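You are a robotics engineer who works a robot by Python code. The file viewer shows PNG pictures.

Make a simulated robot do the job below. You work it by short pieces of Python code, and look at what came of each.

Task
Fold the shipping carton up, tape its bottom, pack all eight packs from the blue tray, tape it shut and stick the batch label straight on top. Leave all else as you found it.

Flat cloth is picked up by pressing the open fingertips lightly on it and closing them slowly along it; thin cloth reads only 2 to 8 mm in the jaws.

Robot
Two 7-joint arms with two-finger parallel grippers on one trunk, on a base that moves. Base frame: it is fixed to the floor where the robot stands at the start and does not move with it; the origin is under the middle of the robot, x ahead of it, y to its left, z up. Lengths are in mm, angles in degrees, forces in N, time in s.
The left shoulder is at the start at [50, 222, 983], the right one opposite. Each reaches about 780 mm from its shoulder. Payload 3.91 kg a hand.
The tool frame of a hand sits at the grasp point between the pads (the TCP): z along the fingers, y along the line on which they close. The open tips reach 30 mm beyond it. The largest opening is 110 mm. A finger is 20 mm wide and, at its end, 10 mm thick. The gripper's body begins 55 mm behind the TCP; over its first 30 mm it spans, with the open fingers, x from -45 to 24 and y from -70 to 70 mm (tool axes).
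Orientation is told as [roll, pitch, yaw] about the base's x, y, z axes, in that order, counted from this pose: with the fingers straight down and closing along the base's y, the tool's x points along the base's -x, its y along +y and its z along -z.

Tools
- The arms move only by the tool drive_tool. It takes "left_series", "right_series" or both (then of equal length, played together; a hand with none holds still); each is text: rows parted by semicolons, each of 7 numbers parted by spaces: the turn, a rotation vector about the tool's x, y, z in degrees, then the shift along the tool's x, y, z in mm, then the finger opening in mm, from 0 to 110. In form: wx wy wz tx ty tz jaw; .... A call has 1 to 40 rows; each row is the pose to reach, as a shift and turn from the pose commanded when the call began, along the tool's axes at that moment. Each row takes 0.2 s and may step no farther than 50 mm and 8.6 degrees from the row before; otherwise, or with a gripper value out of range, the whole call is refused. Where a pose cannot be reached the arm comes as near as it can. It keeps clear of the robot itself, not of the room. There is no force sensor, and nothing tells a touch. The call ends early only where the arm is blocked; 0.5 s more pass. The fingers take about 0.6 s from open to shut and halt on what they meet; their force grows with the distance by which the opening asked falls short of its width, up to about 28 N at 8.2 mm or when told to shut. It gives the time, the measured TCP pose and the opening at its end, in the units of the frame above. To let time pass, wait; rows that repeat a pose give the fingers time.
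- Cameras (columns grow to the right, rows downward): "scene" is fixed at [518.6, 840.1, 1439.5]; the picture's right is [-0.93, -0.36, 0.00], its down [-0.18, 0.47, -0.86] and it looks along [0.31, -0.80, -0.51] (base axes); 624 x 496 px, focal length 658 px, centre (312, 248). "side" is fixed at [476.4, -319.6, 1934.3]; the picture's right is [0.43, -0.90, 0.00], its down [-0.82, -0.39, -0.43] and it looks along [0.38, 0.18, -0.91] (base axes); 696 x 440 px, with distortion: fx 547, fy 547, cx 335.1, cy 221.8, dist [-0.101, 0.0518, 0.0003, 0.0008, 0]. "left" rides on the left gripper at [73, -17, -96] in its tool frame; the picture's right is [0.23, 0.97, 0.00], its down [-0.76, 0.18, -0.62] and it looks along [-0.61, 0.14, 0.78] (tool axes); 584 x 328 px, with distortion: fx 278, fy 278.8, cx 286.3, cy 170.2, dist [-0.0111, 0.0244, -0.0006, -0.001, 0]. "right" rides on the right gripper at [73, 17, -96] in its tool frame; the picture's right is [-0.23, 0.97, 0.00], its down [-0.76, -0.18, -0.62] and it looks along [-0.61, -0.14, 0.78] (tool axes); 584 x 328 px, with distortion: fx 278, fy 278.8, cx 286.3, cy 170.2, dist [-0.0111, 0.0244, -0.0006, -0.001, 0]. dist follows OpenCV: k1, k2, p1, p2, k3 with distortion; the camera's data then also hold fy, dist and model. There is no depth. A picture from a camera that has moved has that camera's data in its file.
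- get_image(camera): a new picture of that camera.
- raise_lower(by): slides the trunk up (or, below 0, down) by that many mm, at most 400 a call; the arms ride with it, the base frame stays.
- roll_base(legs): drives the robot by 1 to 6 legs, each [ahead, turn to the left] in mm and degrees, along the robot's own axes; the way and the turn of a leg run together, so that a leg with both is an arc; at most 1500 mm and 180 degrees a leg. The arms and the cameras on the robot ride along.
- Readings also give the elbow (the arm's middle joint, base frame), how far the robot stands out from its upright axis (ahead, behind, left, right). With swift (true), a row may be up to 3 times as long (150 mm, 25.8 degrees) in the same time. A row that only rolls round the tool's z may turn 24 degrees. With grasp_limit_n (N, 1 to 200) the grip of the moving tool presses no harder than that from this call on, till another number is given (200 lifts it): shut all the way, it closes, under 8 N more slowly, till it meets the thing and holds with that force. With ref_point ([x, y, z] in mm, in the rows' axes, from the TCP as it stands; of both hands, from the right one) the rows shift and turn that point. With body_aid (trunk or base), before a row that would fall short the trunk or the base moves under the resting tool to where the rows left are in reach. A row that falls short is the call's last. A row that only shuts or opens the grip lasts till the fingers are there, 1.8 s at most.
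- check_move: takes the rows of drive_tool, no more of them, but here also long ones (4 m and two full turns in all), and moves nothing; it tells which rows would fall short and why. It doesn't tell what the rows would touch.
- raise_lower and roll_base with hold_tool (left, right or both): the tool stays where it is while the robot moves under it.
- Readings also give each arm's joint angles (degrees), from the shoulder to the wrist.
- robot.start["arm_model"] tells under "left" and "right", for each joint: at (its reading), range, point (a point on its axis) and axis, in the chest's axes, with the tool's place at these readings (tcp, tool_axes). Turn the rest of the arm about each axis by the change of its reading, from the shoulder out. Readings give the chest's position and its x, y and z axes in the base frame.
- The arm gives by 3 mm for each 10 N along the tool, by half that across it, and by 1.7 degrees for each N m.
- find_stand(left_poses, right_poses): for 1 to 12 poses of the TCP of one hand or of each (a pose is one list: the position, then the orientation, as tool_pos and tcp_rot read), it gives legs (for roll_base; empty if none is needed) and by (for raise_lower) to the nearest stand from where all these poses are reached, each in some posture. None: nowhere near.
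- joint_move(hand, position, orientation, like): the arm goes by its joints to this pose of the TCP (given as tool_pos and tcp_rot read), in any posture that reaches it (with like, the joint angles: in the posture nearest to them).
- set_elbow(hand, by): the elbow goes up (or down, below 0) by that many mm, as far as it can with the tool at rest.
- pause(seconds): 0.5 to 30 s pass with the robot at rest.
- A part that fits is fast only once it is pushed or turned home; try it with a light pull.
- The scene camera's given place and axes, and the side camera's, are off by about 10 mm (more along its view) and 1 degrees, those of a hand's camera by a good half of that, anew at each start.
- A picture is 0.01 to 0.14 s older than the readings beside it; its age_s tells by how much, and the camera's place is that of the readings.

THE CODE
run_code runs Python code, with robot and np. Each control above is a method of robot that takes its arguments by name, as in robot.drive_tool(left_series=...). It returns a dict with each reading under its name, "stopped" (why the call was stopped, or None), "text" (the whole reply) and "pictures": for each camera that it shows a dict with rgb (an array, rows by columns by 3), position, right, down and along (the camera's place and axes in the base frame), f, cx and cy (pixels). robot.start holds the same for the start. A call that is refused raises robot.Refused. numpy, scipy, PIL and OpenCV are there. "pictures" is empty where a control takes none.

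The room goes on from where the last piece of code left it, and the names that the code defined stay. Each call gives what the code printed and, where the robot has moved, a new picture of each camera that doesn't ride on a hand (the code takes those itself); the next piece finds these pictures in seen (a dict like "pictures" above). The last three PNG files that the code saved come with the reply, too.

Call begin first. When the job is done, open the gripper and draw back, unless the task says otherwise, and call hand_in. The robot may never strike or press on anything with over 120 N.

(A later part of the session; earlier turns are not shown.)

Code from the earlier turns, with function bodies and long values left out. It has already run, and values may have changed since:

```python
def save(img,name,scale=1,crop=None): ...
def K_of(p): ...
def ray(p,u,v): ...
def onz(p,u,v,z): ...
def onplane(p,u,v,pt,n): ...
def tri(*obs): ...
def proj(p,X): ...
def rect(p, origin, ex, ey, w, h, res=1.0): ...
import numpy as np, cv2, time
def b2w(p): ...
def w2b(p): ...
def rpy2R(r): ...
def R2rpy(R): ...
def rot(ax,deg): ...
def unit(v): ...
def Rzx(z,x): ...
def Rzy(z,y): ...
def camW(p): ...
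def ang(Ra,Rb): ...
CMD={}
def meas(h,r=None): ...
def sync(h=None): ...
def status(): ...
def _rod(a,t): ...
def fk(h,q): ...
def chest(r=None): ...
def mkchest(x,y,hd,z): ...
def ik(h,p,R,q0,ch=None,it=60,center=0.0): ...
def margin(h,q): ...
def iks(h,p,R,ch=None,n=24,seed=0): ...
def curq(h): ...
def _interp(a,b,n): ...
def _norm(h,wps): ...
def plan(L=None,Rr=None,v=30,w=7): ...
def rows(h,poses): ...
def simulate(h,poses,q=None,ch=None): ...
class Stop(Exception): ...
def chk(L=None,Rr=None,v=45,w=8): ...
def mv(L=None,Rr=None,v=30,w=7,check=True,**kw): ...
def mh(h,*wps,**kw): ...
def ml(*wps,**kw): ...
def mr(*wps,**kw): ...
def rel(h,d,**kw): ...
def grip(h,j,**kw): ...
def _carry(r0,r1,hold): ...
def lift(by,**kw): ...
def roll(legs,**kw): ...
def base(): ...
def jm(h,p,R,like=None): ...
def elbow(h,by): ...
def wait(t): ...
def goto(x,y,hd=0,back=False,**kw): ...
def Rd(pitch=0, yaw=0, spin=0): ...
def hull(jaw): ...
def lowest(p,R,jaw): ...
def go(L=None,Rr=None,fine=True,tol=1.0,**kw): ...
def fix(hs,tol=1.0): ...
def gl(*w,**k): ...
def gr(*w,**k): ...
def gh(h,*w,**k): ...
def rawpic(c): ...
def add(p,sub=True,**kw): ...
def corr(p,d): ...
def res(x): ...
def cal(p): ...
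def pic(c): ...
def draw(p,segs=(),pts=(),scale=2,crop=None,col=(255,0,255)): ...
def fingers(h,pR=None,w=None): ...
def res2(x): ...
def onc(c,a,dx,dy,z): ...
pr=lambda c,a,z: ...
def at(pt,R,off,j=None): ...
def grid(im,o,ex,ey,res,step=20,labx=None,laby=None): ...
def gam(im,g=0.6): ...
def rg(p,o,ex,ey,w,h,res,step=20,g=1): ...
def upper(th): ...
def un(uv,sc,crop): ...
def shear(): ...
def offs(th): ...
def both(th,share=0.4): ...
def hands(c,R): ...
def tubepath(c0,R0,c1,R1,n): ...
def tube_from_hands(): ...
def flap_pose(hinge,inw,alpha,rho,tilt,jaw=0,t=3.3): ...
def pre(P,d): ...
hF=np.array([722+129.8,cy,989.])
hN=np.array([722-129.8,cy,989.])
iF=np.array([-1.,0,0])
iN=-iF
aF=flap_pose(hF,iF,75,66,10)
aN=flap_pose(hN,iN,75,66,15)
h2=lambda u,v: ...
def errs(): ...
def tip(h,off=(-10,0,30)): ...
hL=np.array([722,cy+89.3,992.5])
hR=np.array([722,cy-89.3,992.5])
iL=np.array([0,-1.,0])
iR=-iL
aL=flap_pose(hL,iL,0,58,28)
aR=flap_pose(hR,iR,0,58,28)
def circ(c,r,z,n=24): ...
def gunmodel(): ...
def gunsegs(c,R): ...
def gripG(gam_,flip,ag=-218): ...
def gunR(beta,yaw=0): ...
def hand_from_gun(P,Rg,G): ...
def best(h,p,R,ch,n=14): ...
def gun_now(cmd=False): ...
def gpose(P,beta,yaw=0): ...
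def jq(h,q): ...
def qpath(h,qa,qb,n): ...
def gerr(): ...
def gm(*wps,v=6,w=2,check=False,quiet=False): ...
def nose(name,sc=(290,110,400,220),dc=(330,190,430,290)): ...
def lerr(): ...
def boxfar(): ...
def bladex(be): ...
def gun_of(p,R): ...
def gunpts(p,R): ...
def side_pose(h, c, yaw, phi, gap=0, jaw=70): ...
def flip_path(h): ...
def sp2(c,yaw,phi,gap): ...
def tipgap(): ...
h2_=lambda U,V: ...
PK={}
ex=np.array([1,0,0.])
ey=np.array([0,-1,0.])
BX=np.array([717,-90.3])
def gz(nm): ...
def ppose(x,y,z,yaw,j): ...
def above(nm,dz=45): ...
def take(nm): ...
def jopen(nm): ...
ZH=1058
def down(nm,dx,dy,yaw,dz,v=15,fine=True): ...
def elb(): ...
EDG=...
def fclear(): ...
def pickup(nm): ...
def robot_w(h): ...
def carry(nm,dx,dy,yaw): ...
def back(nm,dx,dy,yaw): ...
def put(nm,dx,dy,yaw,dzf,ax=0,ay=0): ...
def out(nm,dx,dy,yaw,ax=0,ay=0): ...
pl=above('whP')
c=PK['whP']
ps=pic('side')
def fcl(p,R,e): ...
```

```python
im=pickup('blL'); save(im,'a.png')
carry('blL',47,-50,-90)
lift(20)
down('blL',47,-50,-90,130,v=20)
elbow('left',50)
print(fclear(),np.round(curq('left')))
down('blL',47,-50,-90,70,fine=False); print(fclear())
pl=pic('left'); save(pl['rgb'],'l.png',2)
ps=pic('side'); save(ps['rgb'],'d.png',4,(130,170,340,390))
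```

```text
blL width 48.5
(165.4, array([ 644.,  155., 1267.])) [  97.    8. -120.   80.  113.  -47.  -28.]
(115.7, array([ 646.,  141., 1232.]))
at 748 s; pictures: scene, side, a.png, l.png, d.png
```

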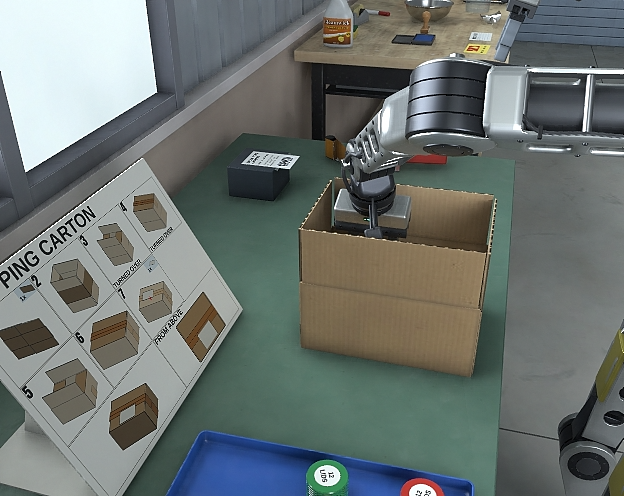

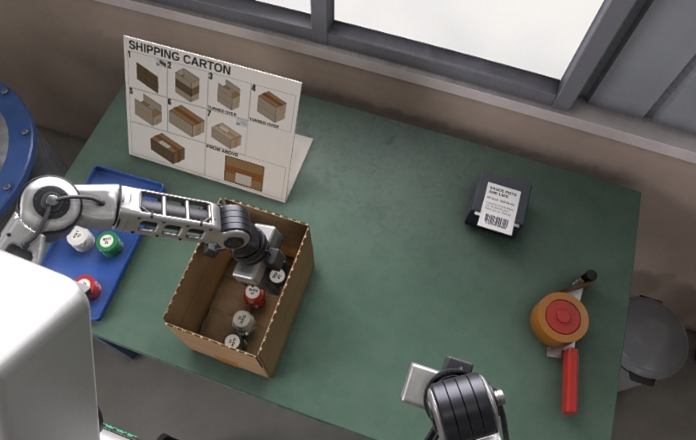

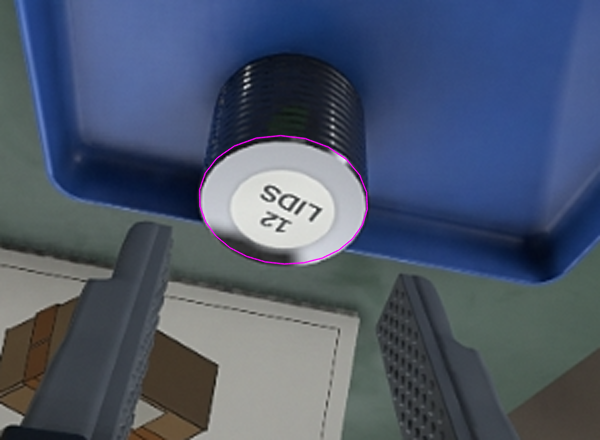

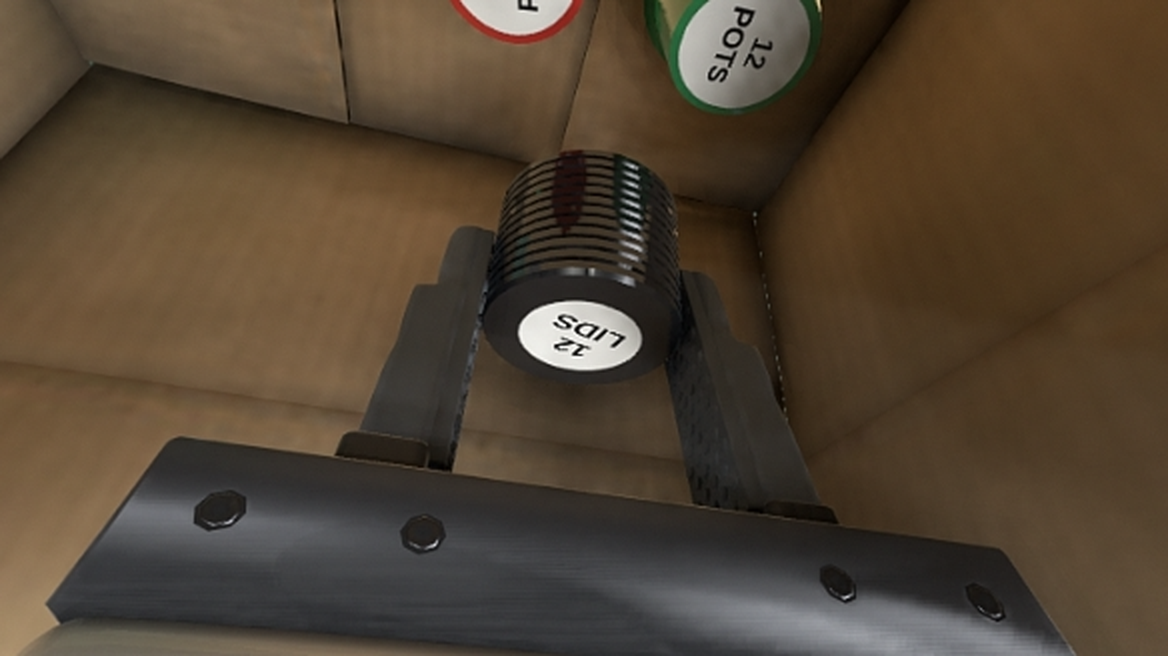

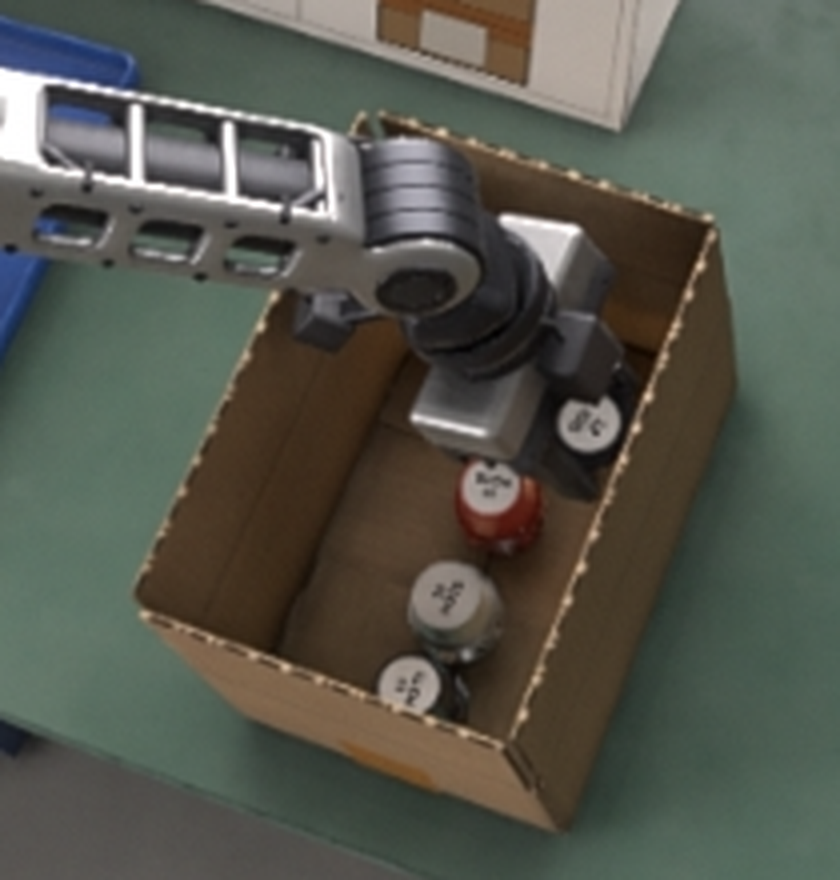

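```python
def finish(nm,dx,dy,yaw,dzf):
    down(nm,dx,dy,yaw,60,v=8)
    down(nm,dx,dy,yaw,14,v=10); print(fclear())
    ml(ppose(BX[0]+dx,BX[1]+dy,gz(nm)+dzf,yaw,0),v=3,check=False); print(fclear(), meas('left')[0]-CMD['left'][0],np.round(curq('left')))
    p0=pic('left'); grip('left',jopen(nm)); p1=pic('left')
    return np.hstack([p0['rgb'][0:240,130:450],p1['rgb'][0:240,130:450]])
def hover(nm,dx,dy,yaw,ez=1260):
    down(nm,dx,dy,yaw,130,v=20)
    e=fclear()[1][2]
    if e<ez-10: elbow('left',float(min(80,ez-e)))
    down(nm,dx,dy,yaw,70,fine=False); f=fclear(); print(f,np.round(curq('left')))
    if f[0]<100: raise Stop('forearm')
a=finish('blL',48,-55,-90,4)
out('blL',48,-55,-90,-1,5)
back('grL',47,-50,-90)
im=pickup('grL'); save(im,'a.png')
carry('grL',-46,-50,-90); hover('grL',-46,-50,-90)
b=finish('grL',-48,-56,-90,4)
out('grL',-48,-56,-90,2,6)
save(np.vstack([a,b]),'b.png',2)
back('whL',-46,-50,-90)
ps=pic('side'); save(rg(ps,np.array([560,35,828.]),ex,ey,320,250,0.35),'d.png')
```

```text
(74.6, array([ 642.,  126., 1186.]))
(67.0, array([ 640.,  124., 1177.])) [1.8 1.4 0.7] [  80.    2. -124.   64.  109.  -40.  -36.]
grL width 48.5
(114.8, array([ 642.,  178., 1217.])) [  87.   13. -117.   98.   84.  -45.   -3.]
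(71.5, array([ 638.,  160., 1180.]))
(62.9, array([ 636.,  157., 1172.])) [ 0.5 -0.9 -0.7] [  78.    9. -121.   89.   79.  -40.   -4.]
at 789 s; pictures: scene, side, a.png, b.png, d.png
```

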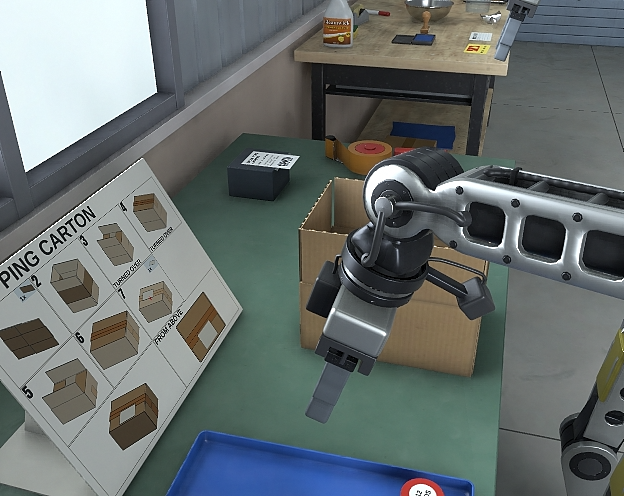

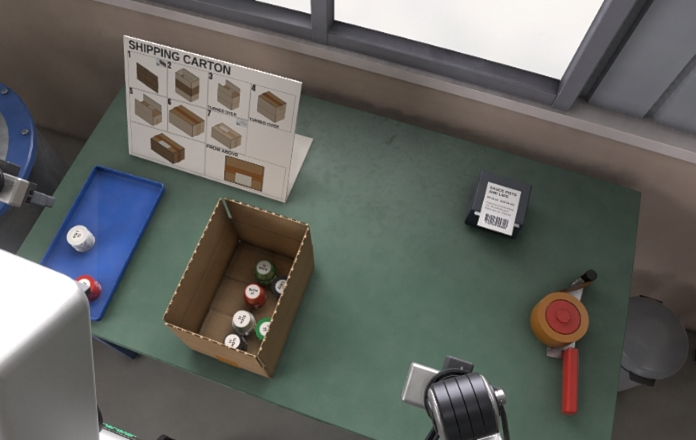

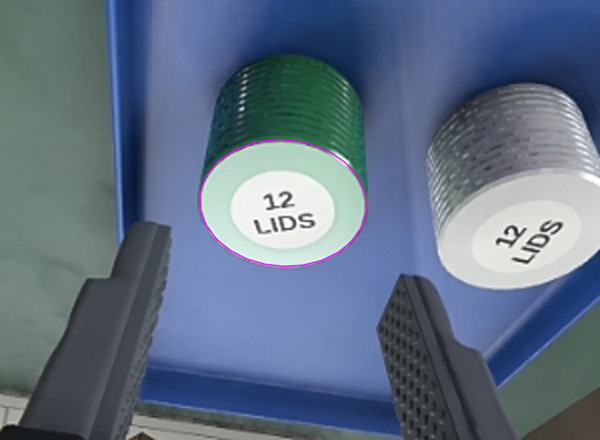

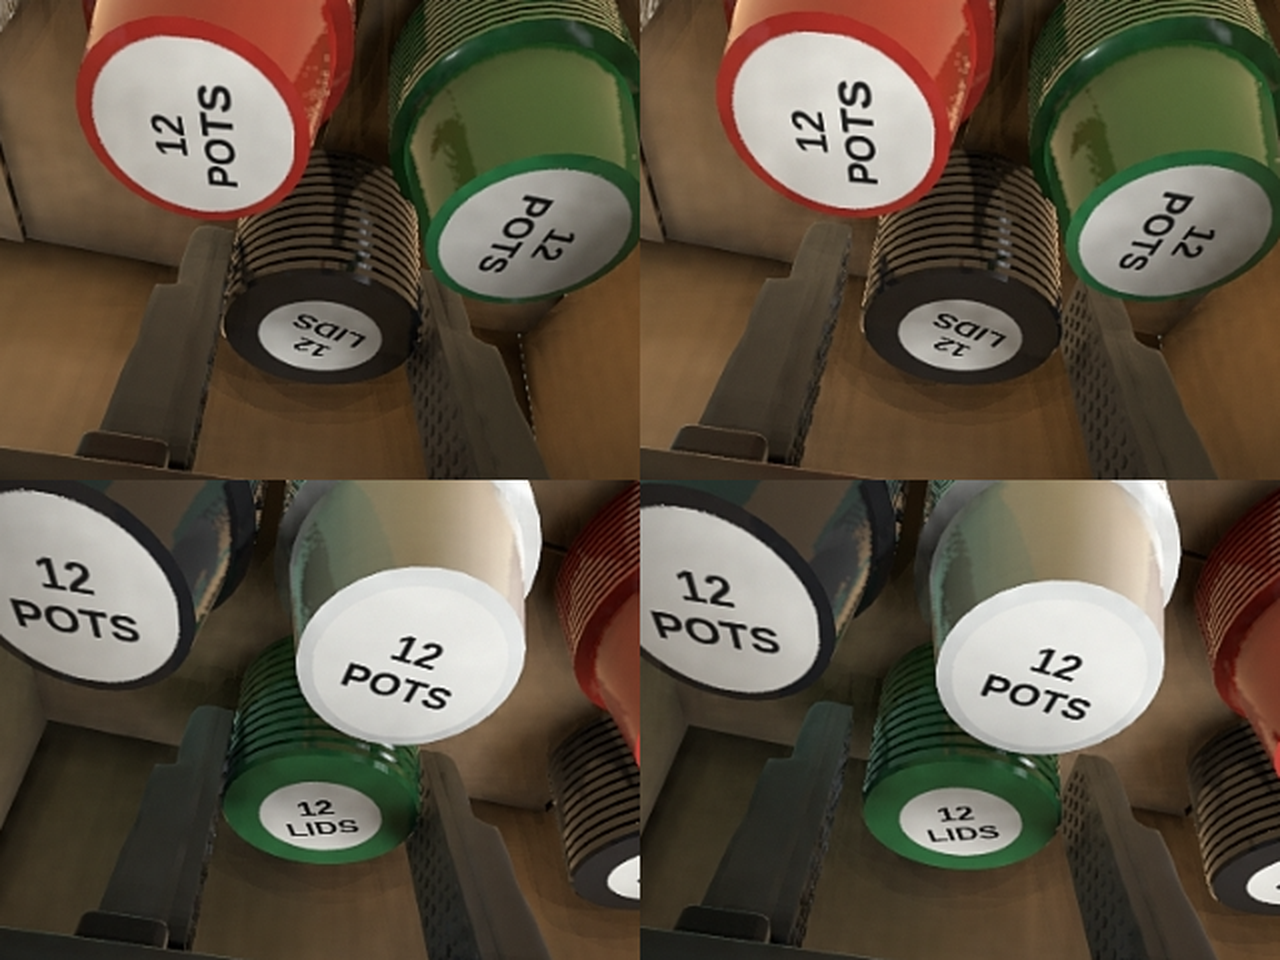

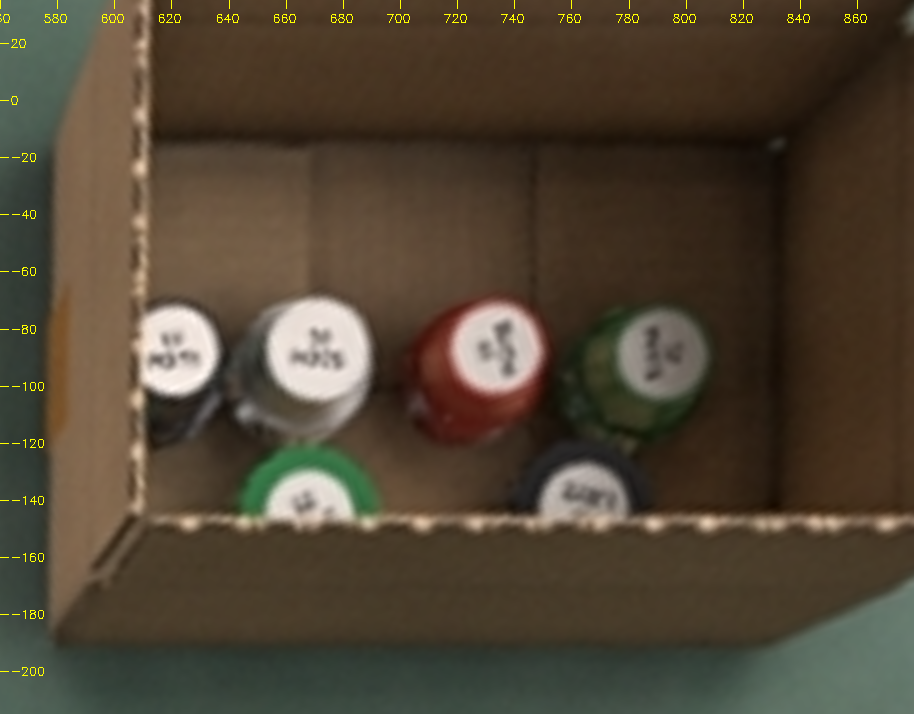

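```python
im=pickup('whL'); save(im,'a.png')
c=PK['whL']
gl(ppose(c[0]-10,c[1]-5,ZH-30,0,0),ppose(BX[0]+47,BX[1]+50,ZH,40,0),v=35,fine=False)
print(np.round(curq('left')))
roll([[-30,0]])
gl(ppose(BX[0]+47,BX[1]+50,ZH,90,0),v=25); status()
hover('whL',47,50,90,1220)
a=finish('whL',48,56,90,4); save(a,'b.png',2)
out('whL',48,56,90,-1,-6)
back('redL',47,50,90)
ps=pic('side'); save(rg(ps,np.array([560,35,828.]),ex,ey,320,250,0.35),'d.png')
```

```text
whL width 48.6
[ 102.   16. -101.   95.   85.  -90.  119.]
left p [ 763.4  -45.4 1076.7] z [-0.0, 0.31, -0.95] x [-0.0, -0.95, -0.31] w 48.6 err [-0.6  0.7  0.6] 0.3 q [99.0, 5.6, -100.8, 69.2, 93.6, -99.9, 151.8] elb [ 612.7  138.5 1282.8]
right p [ 571.1 -469.5 1166.7] z [0.26, -0.0, -0.97] x [-0.97, -0.0, -0.26] w 59.5 err [1.1 0.6 0. ] 0.1 q [84.5, 98.9, -59.0, 130.9, 99.3, -96.0, 33.1] elb [ 287.2 -609.5 1254.7]
t 802.8 base [267.  -97.2] 0.0 chest z 1240.1 stopped None
(117.1, array([ 611.,  117., 1190.])) [  82.    1. -111.   60.   84.  -84.  152.]
(80.6, array([ 602.,  103., 1153.]))
(72.2, array([ 599.,   99., 1145.])) [1.8 1.3 0.6] [  73.   -3. -112.   48.   80.  -78.  147.]
at 819 s; pictures: scene, side, a.png, b.png, d.png
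```

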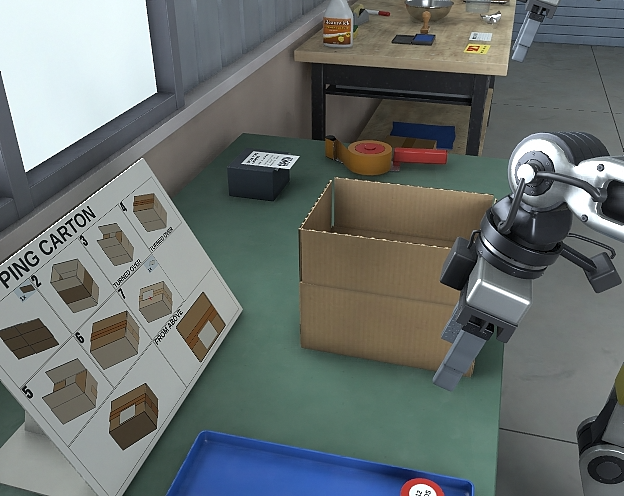

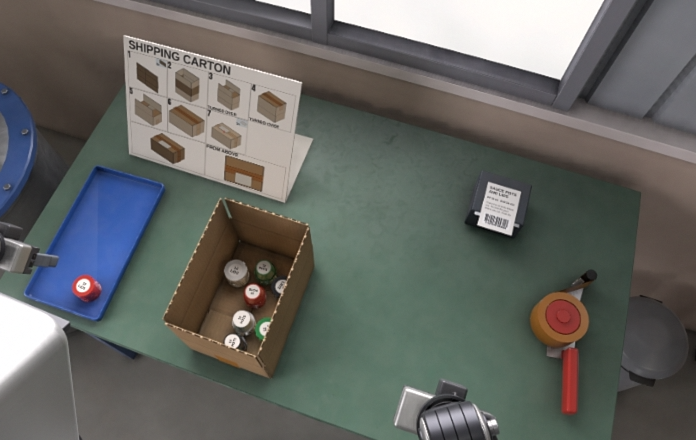

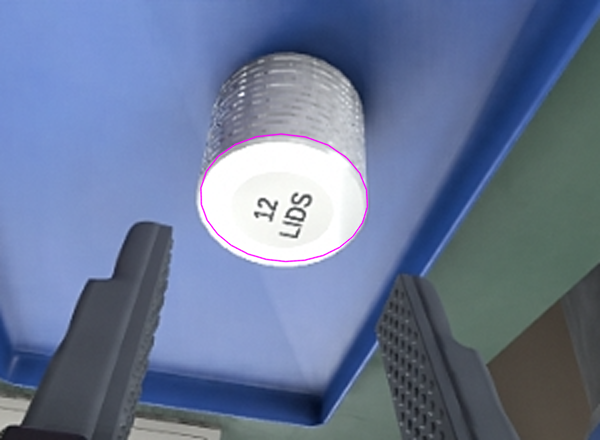

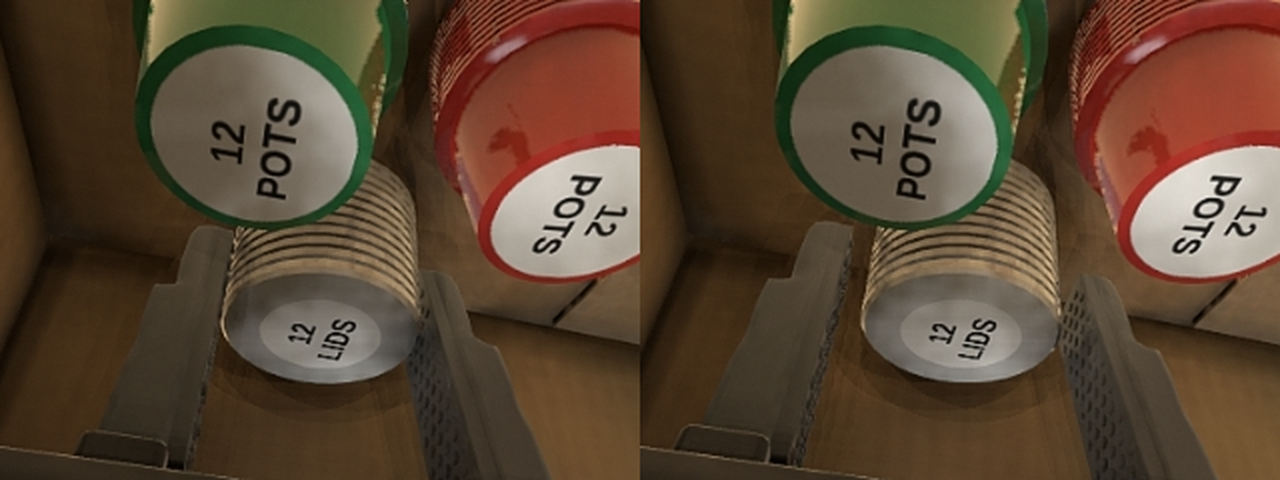

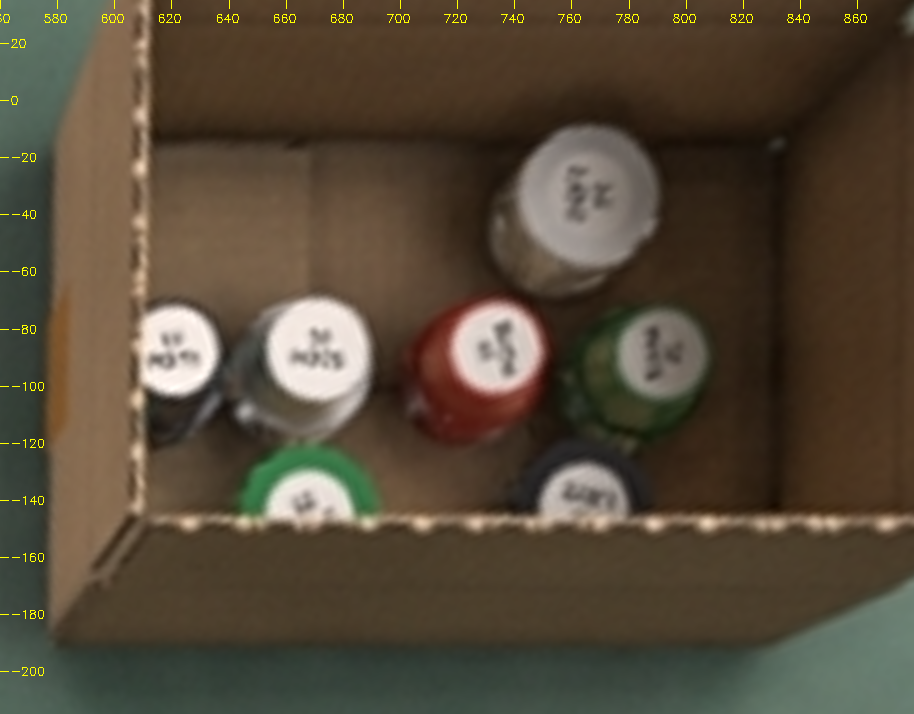

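```python
im=pickup('redL'); save(im,'a.png')
c=PK['redL']
gl(ppose(c[0],c[1]-5,ZH-30,0,0),ppose(BX[0]+10,BX[1]+50,ZH,40,0),v=35,fine=False)
roll([[-65,0]])
gl(ppose(BX[0]-46,BX[1]+50,ZH,90,0),v=25); status()
hover('redL',-46,50,90,1220)
a=finish('redL',-48,57,90,4); save(a,'b.png',2)
out('redL',-48,57,90,2,-7)
gl((np.array([640,120,1090.]),Rd(10,40,0),60),(np.array([620,200,1080.]),Rd(10,0,0),60),fine=False)
grip('left',60,grasp_limit_n=200)
ps=pic('side'); save(rg(ps,np.array([560,35,828.]),ex,ey,320,250,0.35),'d.png'); status()
```

```text
redL width 48.2
left p [ 671.  -47. 1077.] z [0.0, 0.31, -0.95] x [0.0, -0.95, -0.31] w 48.2 err [-0.  -0.8  0.9] 0.1 q [98.9, 8.3, -98.6, 78.2, 93.6, -101.5, 158.4] elb [ 546.3  155.6 1279.2]
right p [ 507.8 -469.9 1166.2] z [0.26, -0.0, -0.97] x [-0.97, -0.01, -0.26] w 59.5 err [ 0.4 -0.  -0.3] 0.1 q [84.1, 98.7, -57.8, 130.6, 99.7, -96.6, 33.2] elb [ 226.4 -609.9 1247. ]
t 834.1 base [202.2 -90.7] -0.1 chest z 1237.7 stopped None
(115.4, array([ 547.,  135., 1185.])) [  82.    4. -109.   69.   82.  -86.  158.]
(77.8, array([ 540.,  125., 1156.]))
(70.3, array([ 537.,  122., 1149.])) [-1.3 -0.1  1.3] [  73.    2. -112.   61.   77.  -79.  156.]
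left p [ 619.8  201.2 1081.3] z [0.18, 0.0, -0.98] x [-0.98, -0.0, -0.18] w 60.1 err [-0.2  1.2  1.3] 0.4 q [100.6, 69.0, -96.4, 116.8, 87.3, -84.6, 48.2] elb [ 378.   402.4 1255.6]
right p [ 507.9 -469.7 1166.6] z [0.26, -0.0, -0.97] x [-0.97, -0.01, -0.26] w 59.5 err [0.5 0.1 0.1] 0.1 q [84.0, 98.7, -57.9, 130.7, 99.6, -96.4, 33.1] elb [ 227.  -611.1 1250.6]
t 849.8 base [202.2 -90.7] -0.1 chest z 1237.9 stopped None
at 850 s; pictures: scene, side, a.png, b.png, d.png
```

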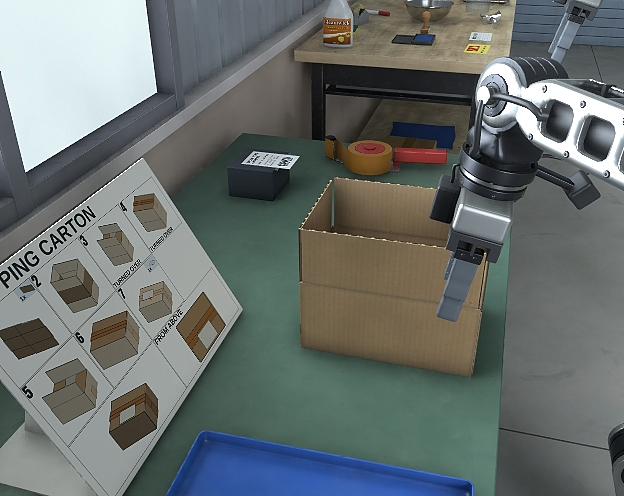

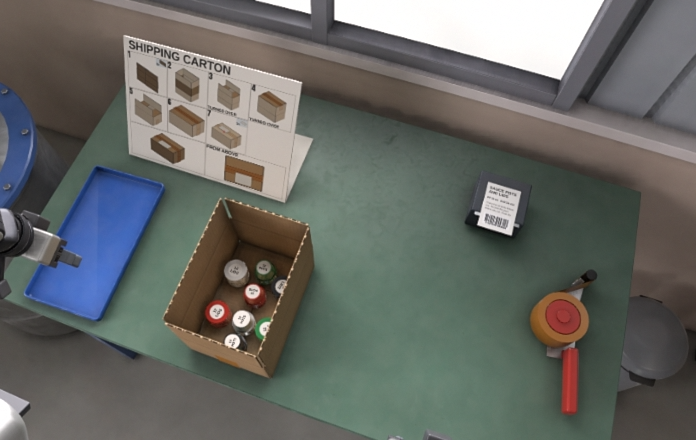

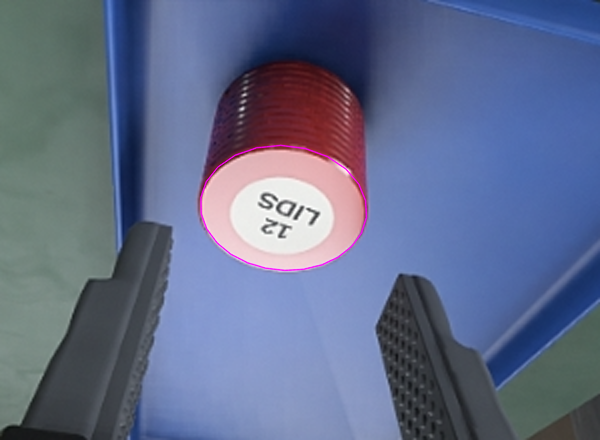

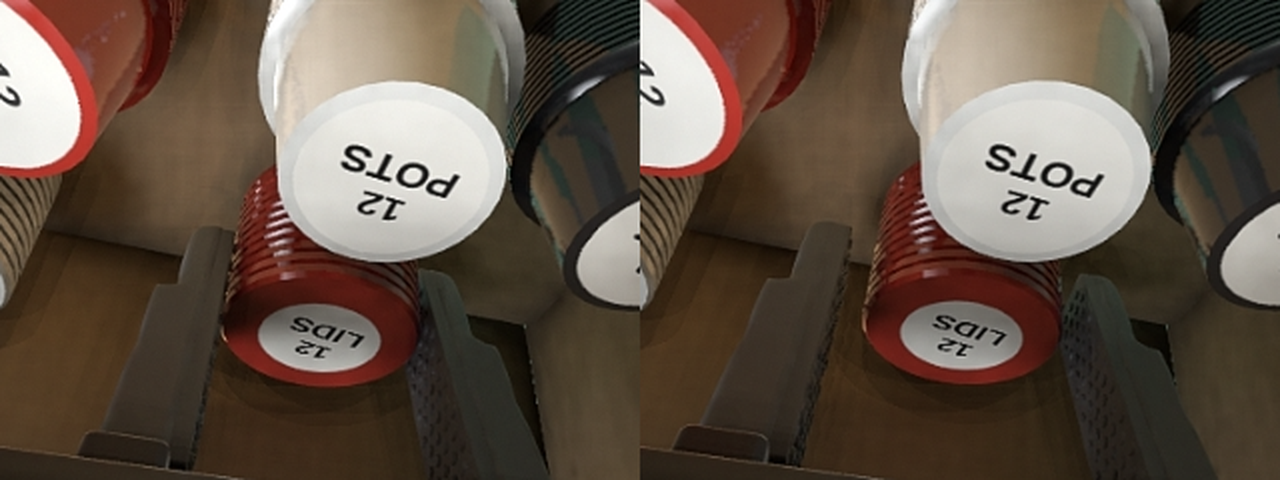

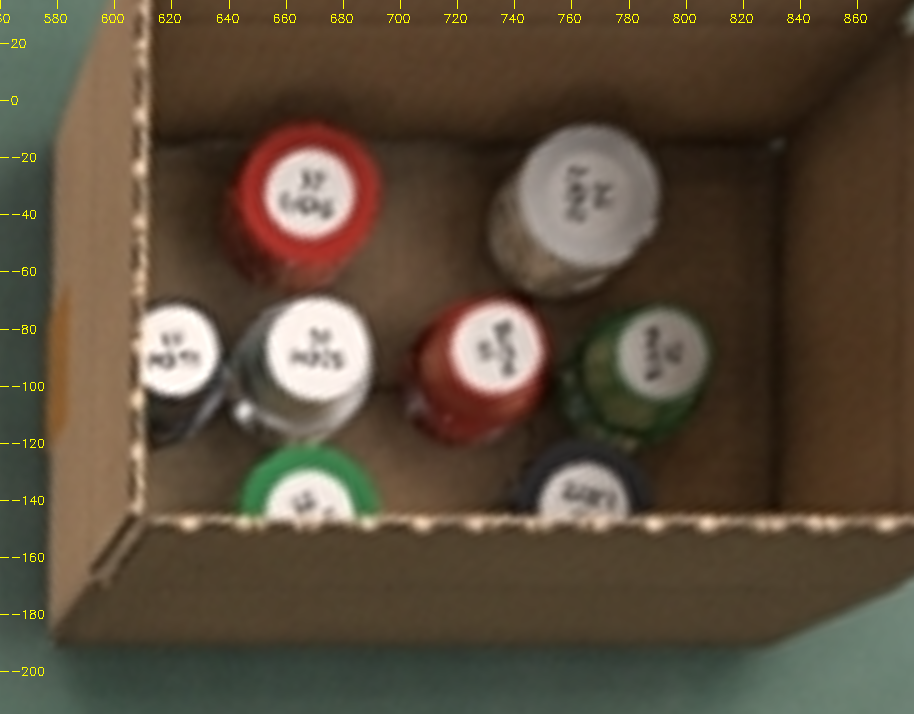

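```python
print(hF,hN,iF,iN); print(aF,aN); print(hL,hR,iL,iR); print(aL,aR)
for al in [0,45,90,126]:
    for tilt in [0,20]:
        p,R,j=flap_pose(np.array([0,0,0.]),np.array([1,0,0.]),al,66,tilt)
        print(al,tilt,np.round(p,1),'tip',np.round(p+30*R[:,2],1),'x',np.round(R[:,0],2),'z',np.round(R[:,2],2))
import dis
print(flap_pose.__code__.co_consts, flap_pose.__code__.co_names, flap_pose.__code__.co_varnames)
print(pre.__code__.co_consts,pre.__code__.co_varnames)
```

```text
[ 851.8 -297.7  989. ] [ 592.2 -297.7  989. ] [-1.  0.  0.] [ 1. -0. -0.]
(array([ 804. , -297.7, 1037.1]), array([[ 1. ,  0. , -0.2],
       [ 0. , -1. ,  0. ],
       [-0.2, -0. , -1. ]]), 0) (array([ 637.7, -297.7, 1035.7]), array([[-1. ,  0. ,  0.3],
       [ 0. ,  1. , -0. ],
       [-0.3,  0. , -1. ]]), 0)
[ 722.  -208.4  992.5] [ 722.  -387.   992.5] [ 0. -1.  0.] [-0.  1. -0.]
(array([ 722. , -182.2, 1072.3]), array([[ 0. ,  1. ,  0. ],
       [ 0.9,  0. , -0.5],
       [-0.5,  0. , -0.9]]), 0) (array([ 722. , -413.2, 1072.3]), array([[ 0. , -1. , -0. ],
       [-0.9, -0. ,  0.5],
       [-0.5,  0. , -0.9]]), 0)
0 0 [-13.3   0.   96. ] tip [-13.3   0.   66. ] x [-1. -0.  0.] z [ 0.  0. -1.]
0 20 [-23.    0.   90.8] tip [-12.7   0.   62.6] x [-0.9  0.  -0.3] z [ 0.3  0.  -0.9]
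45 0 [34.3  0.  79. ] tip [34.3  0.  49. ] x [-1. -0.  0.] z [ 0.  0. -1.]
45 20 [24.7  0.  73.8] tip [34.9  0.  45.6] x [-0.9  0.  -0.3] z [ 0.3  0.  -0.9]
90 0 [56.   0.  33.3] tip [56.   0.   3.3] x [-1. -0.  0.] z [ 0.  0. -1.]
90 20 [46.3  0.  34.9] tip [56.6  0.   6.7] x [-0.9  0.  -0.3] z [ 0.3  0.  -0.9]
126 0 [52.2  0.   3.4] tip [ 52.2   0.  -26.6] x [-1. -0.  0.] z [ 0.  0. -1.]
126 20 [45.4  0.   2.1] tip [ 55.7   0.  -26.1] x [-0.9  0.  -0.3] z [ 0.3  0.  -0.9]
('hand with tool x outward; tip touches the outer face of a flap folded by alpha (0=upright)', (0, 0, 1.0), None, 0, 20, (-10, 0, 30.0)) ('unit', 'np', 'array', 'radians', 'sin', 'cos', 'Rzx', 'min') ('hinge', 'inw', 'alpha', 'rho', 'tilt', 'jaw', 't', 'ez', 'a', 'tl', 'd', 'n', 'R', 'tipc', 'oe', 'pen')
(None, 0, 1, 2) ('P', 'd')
at 850 s; pictures: none, as the robot has not moved
```

```python
roll([[100,0]])
print(base())
hF=np.array([BX[0]+129.8,BX[1],899.4]);hN=np.array([BX[0]-129.8,BX[1],899.4])
def fF(al): return flap_pose(hF,iF,al,66,min(8,al/6))
def fN(al): return flap_pose(hN,iN,al,66,min(8,al/6))
def off(P,d): return (P[0]+np.array(d,float),P[1],P[2])
sync()
L1=[(np.array([760,100,1090.]),Rd(0,-60,0),0),(np.array([820,0,1090.]),Rd(0,-120,0),0)]
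R1=[(np.array([580,-300,1090.]),Rd(5,0,0),0),off(fN(0),[-10,-100,95])]
print(chk(L=L1,Rr=R1))
ch=chest()
for h,f,q in [('left',fF,[90,15,-100,70,100,-90,-100]),('right',fN,[90,40,-80,125,95,-100,90])]:
    q=np.array(q,float)
    for al in [0,40,80,126]:
        P=f(al); r=ik(h,P[0],P[1],q,ch); q=r[0]; print(h,al,np.round(P[0]),np.round(q),round(r[1],1),np.round(r[2]))
```

```text
[302.6 -90.   -0.1]
right hand would fall short: row 7, 8, 9 (row 7: joint 4 at its end (1 is at the shoulder); short by 13.0 mm and 0.0 degrees; another posture of the arm reaches the last pose; with body_aid the robot looks for a place from which the rows are in reach)
left 0 [860. -90. 995.] [  88.   -1.  -98.   46.   94.  -82. -133.] 0.0 [ 651.  106. 1222.]
left 40 [820. -90. 981.] [  86.    2.  -98.   54.   97.  -85. -129.] 0.0 [ 652.  122. 1213.]
left 80 [796. -90. 942.] [  82.    4. -100.   59.   95.  -82. -125.] 0.0 [ 650.  132. 1194.]
left 126 [797. -90. 903.] [  78.    2. -101.   54.   94.  -79. -128.] 0.0 [ 645.  122. 1173.]
right 0 [574. -90. 995.] [ 80.  15. -93. 123.  79. -91. 108.] 0.1 [ 642. -371. 1185.]
right 40 [614. -90. 981.] [ 80.  16. -95. 119.  71. -89. 104.] 0.0 [ 642. -374. 1186.]
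right 80 [638. -90. 942.] [ 77.  16. -99. 113.  65. -85. 100.] 0.0 [ 638. -375. 1170.]
right 126 [637. -90. 903.] [  73.   15. -103.  110.   61.  -81.  100.] 0.0 [ 633. -372. 1149.]
at 851 s; pictures: scene, side
```

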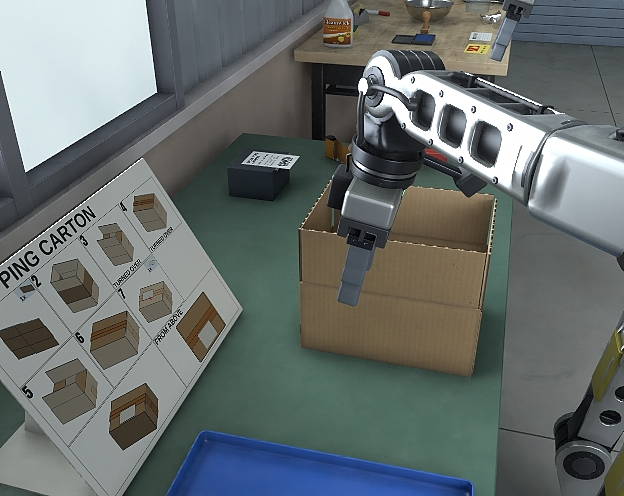

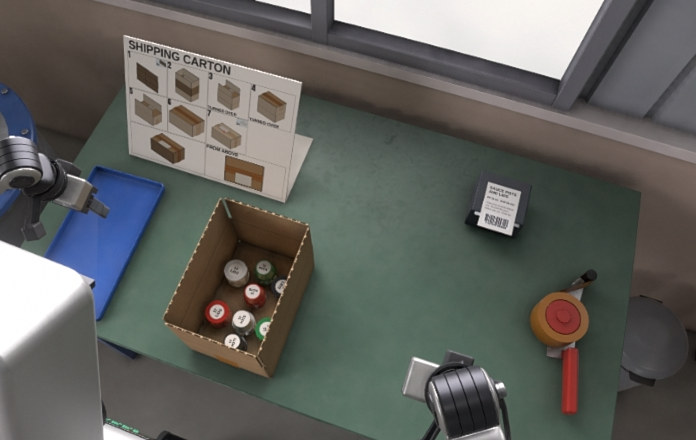

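```python
R1=[(np.array([650,-300,1085.]),Rd(5,0,0),0),(np.array([620,-180,1075.]),Rd(5,0,0),0)]
go(L=L1,Rr=R1,fine=False)
go(L=[off(fF(0),[8,0,70])],Rr=[off(fN(0),[-8,0,70])],fine=False)
go(L=[off(fF(0),[8,0,0])],Rr=[off(fN(0),[-8,0,0])],v=15)
status()
pl=pic('left');pr_=pic('right')
save(np.hstack([pl['rgb'],pr_['rgb']]),'lr.png',1.3)
```

```text
left p [868.3 -90.5 996.1] z [0.01, 0.0, -1.0] x [1.0, 0.0, 0.01] w 0.1 err [ 0.2 -0.2  0.7] 0.3 q [84.1, -3.2, -91.2, 40.6, 86.7, -84.8, -135.9] elb [ 649.2   93.9 1211.3]
right p [566.1 -91.4 994.6] z [0.0, 0.01, -1.0] x [-1.0, 0.0, -0.0] w 0.1 err [ 0.2 -1.1 -0.8] 0.5 q [76.0, 15.2, -91.0, 123.9, 75.9, -93.2, 108.5] elb [ 635.9 -372.3 1172.4]
t 861.4 base [303.1 -90.1] -0.1 chest z 1243.3 stopped None
at 861 s; pictures: scene, side, lr.png
```

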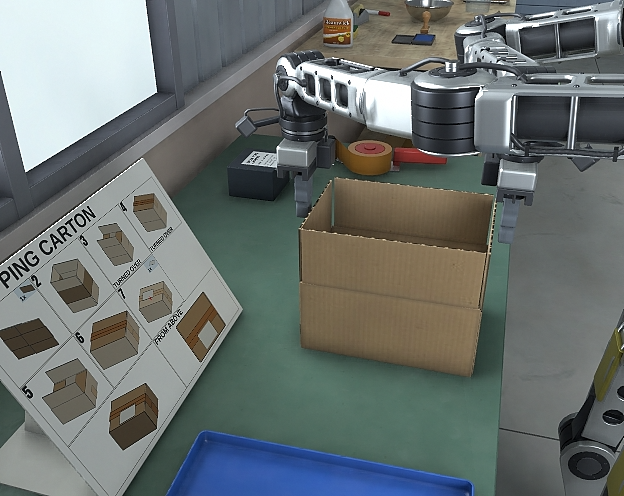

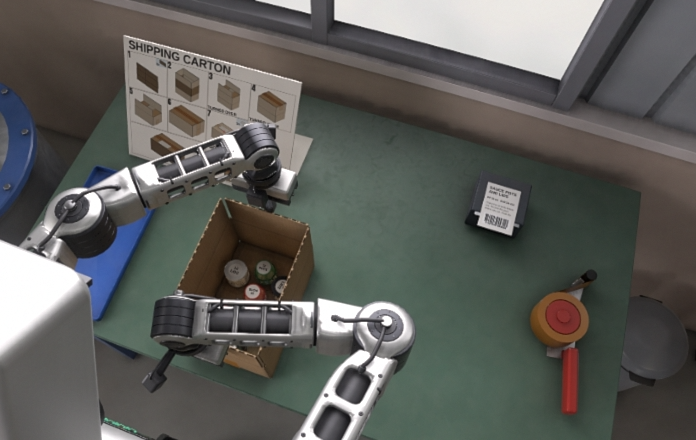

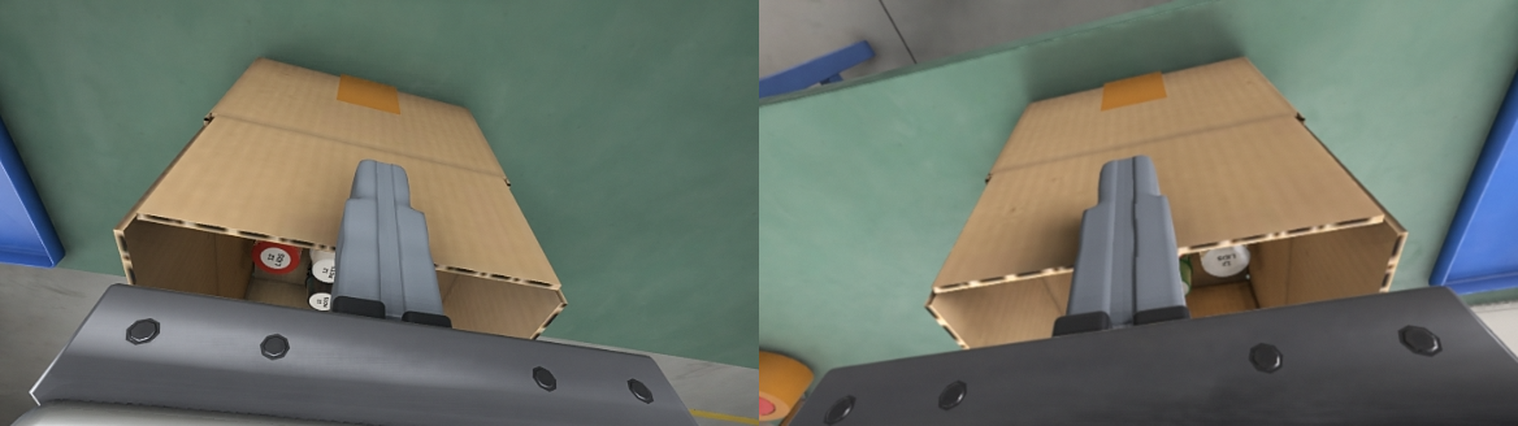

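```python
def fold(als,v=6): mv(L=[fF(a) for a in als],Rr=[fN(a) for a in als],v=v,w=3)
fold([0,10,20,30,45]); errs()
pl=pic('left');pr_=pic('right'); a=np.hstack([pl['rgb'],pr_['rgb']])
fold([60,75,90]); status()
pl=pic('left');pr_=pic('right'); b=np.hstack([pl['rgb'],pr_['rgb']])
save(np.vstack([a,b]),'lr.png',1.2)
```

```text
left p [797.5 -91.2 936.4] z [-0.14, 0.0, -0.99] x [0.99, 0.01, -0.14] w 0.1 err [ 2.7 -0.9  2.6] 0.5 q [77.4, 3.4, -92.9, 57.4, 87.7, -84.7, -125.3] elb [ 644.1  131.1 1178.7]
right p [639.4 -91.6 935.9] z [0.13, 0.0, -0.99] x [-0.99, -0.0, -0.13] w 0.1 err [ 0.3 -1.3  2.1] 0.5 q [72.8, 16.5, -97.2, 111.9, 62.5, -86.1, 97.6] elb [ 631.7 -382.7 1156.3]
t 866.3 base [303.1 -90.1] -0.1 chest z 1243.1 stopped None
at 866 s; pictures: scene, side, lr.png
```

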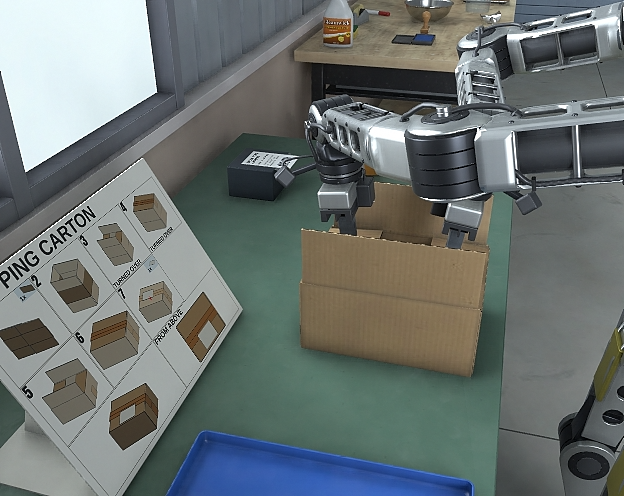

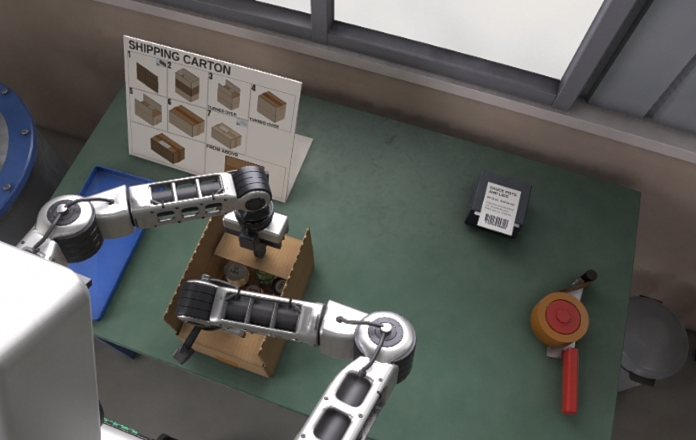

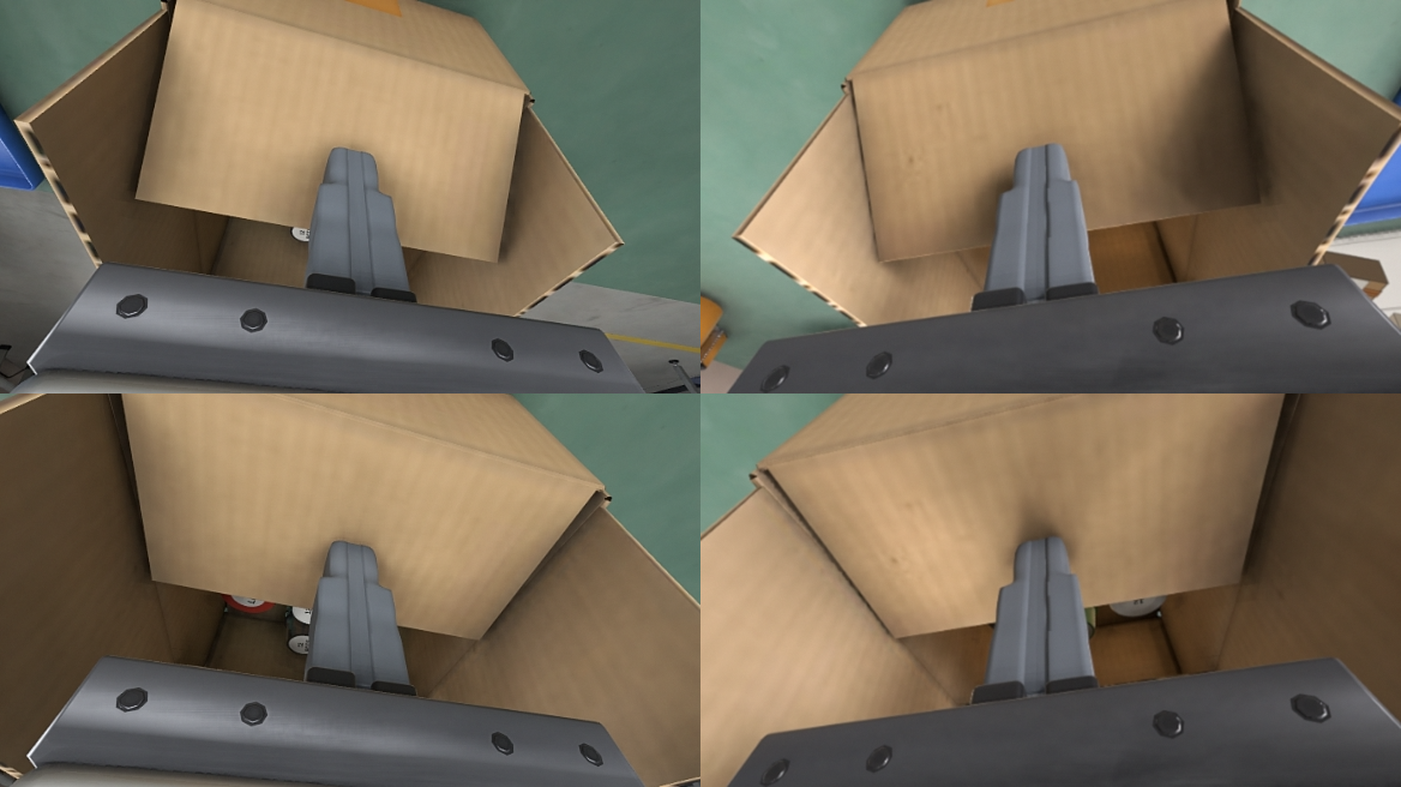

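```python
fold([100,110,120,128],v=4); errs(); print(meas('left')[0]-CMD['left'][0],meas('right')[0]-CMD['right'][0])
wait(1.0)
pl=pic('left');pr_=pic('right'); a=np.hstack([pl['rgb'],pr_['rgb']])
fold([110,90,75],v=8)
pl=pic('left');pr_=pic('right'); b=np.hstack([pl['rgb'],pr_['rgb']])
save(np.vstack([a,b]),'lr.png',1.2)
def flapline(h,i,al):
    a=np.radians(al);t=h+87*(i*np.sin(a)+np.array([0,0,np.cos(a)]))+1.6*(-i*np.cos(a)+np.array([0,0,np.sin(a)]))*2
    return [np.array([h+[0,s*87,3],t+[0,s*87,0]]) for s in (1,-1)]+[np.array([t+[0,87,0],t-[0,87,0]])]
save(draw(pl,flapline(hF,iF,90),scale=2),'l.png');save(draw(pr_,flapline(hN,iN,90),scale=2),'r.png')
```

```text
[ 1.4 -1.6  4.3] [ 1.9 -0.4  2.4]
at 872 s; pictures: scene, side, lr.png, l.png, r.png
```

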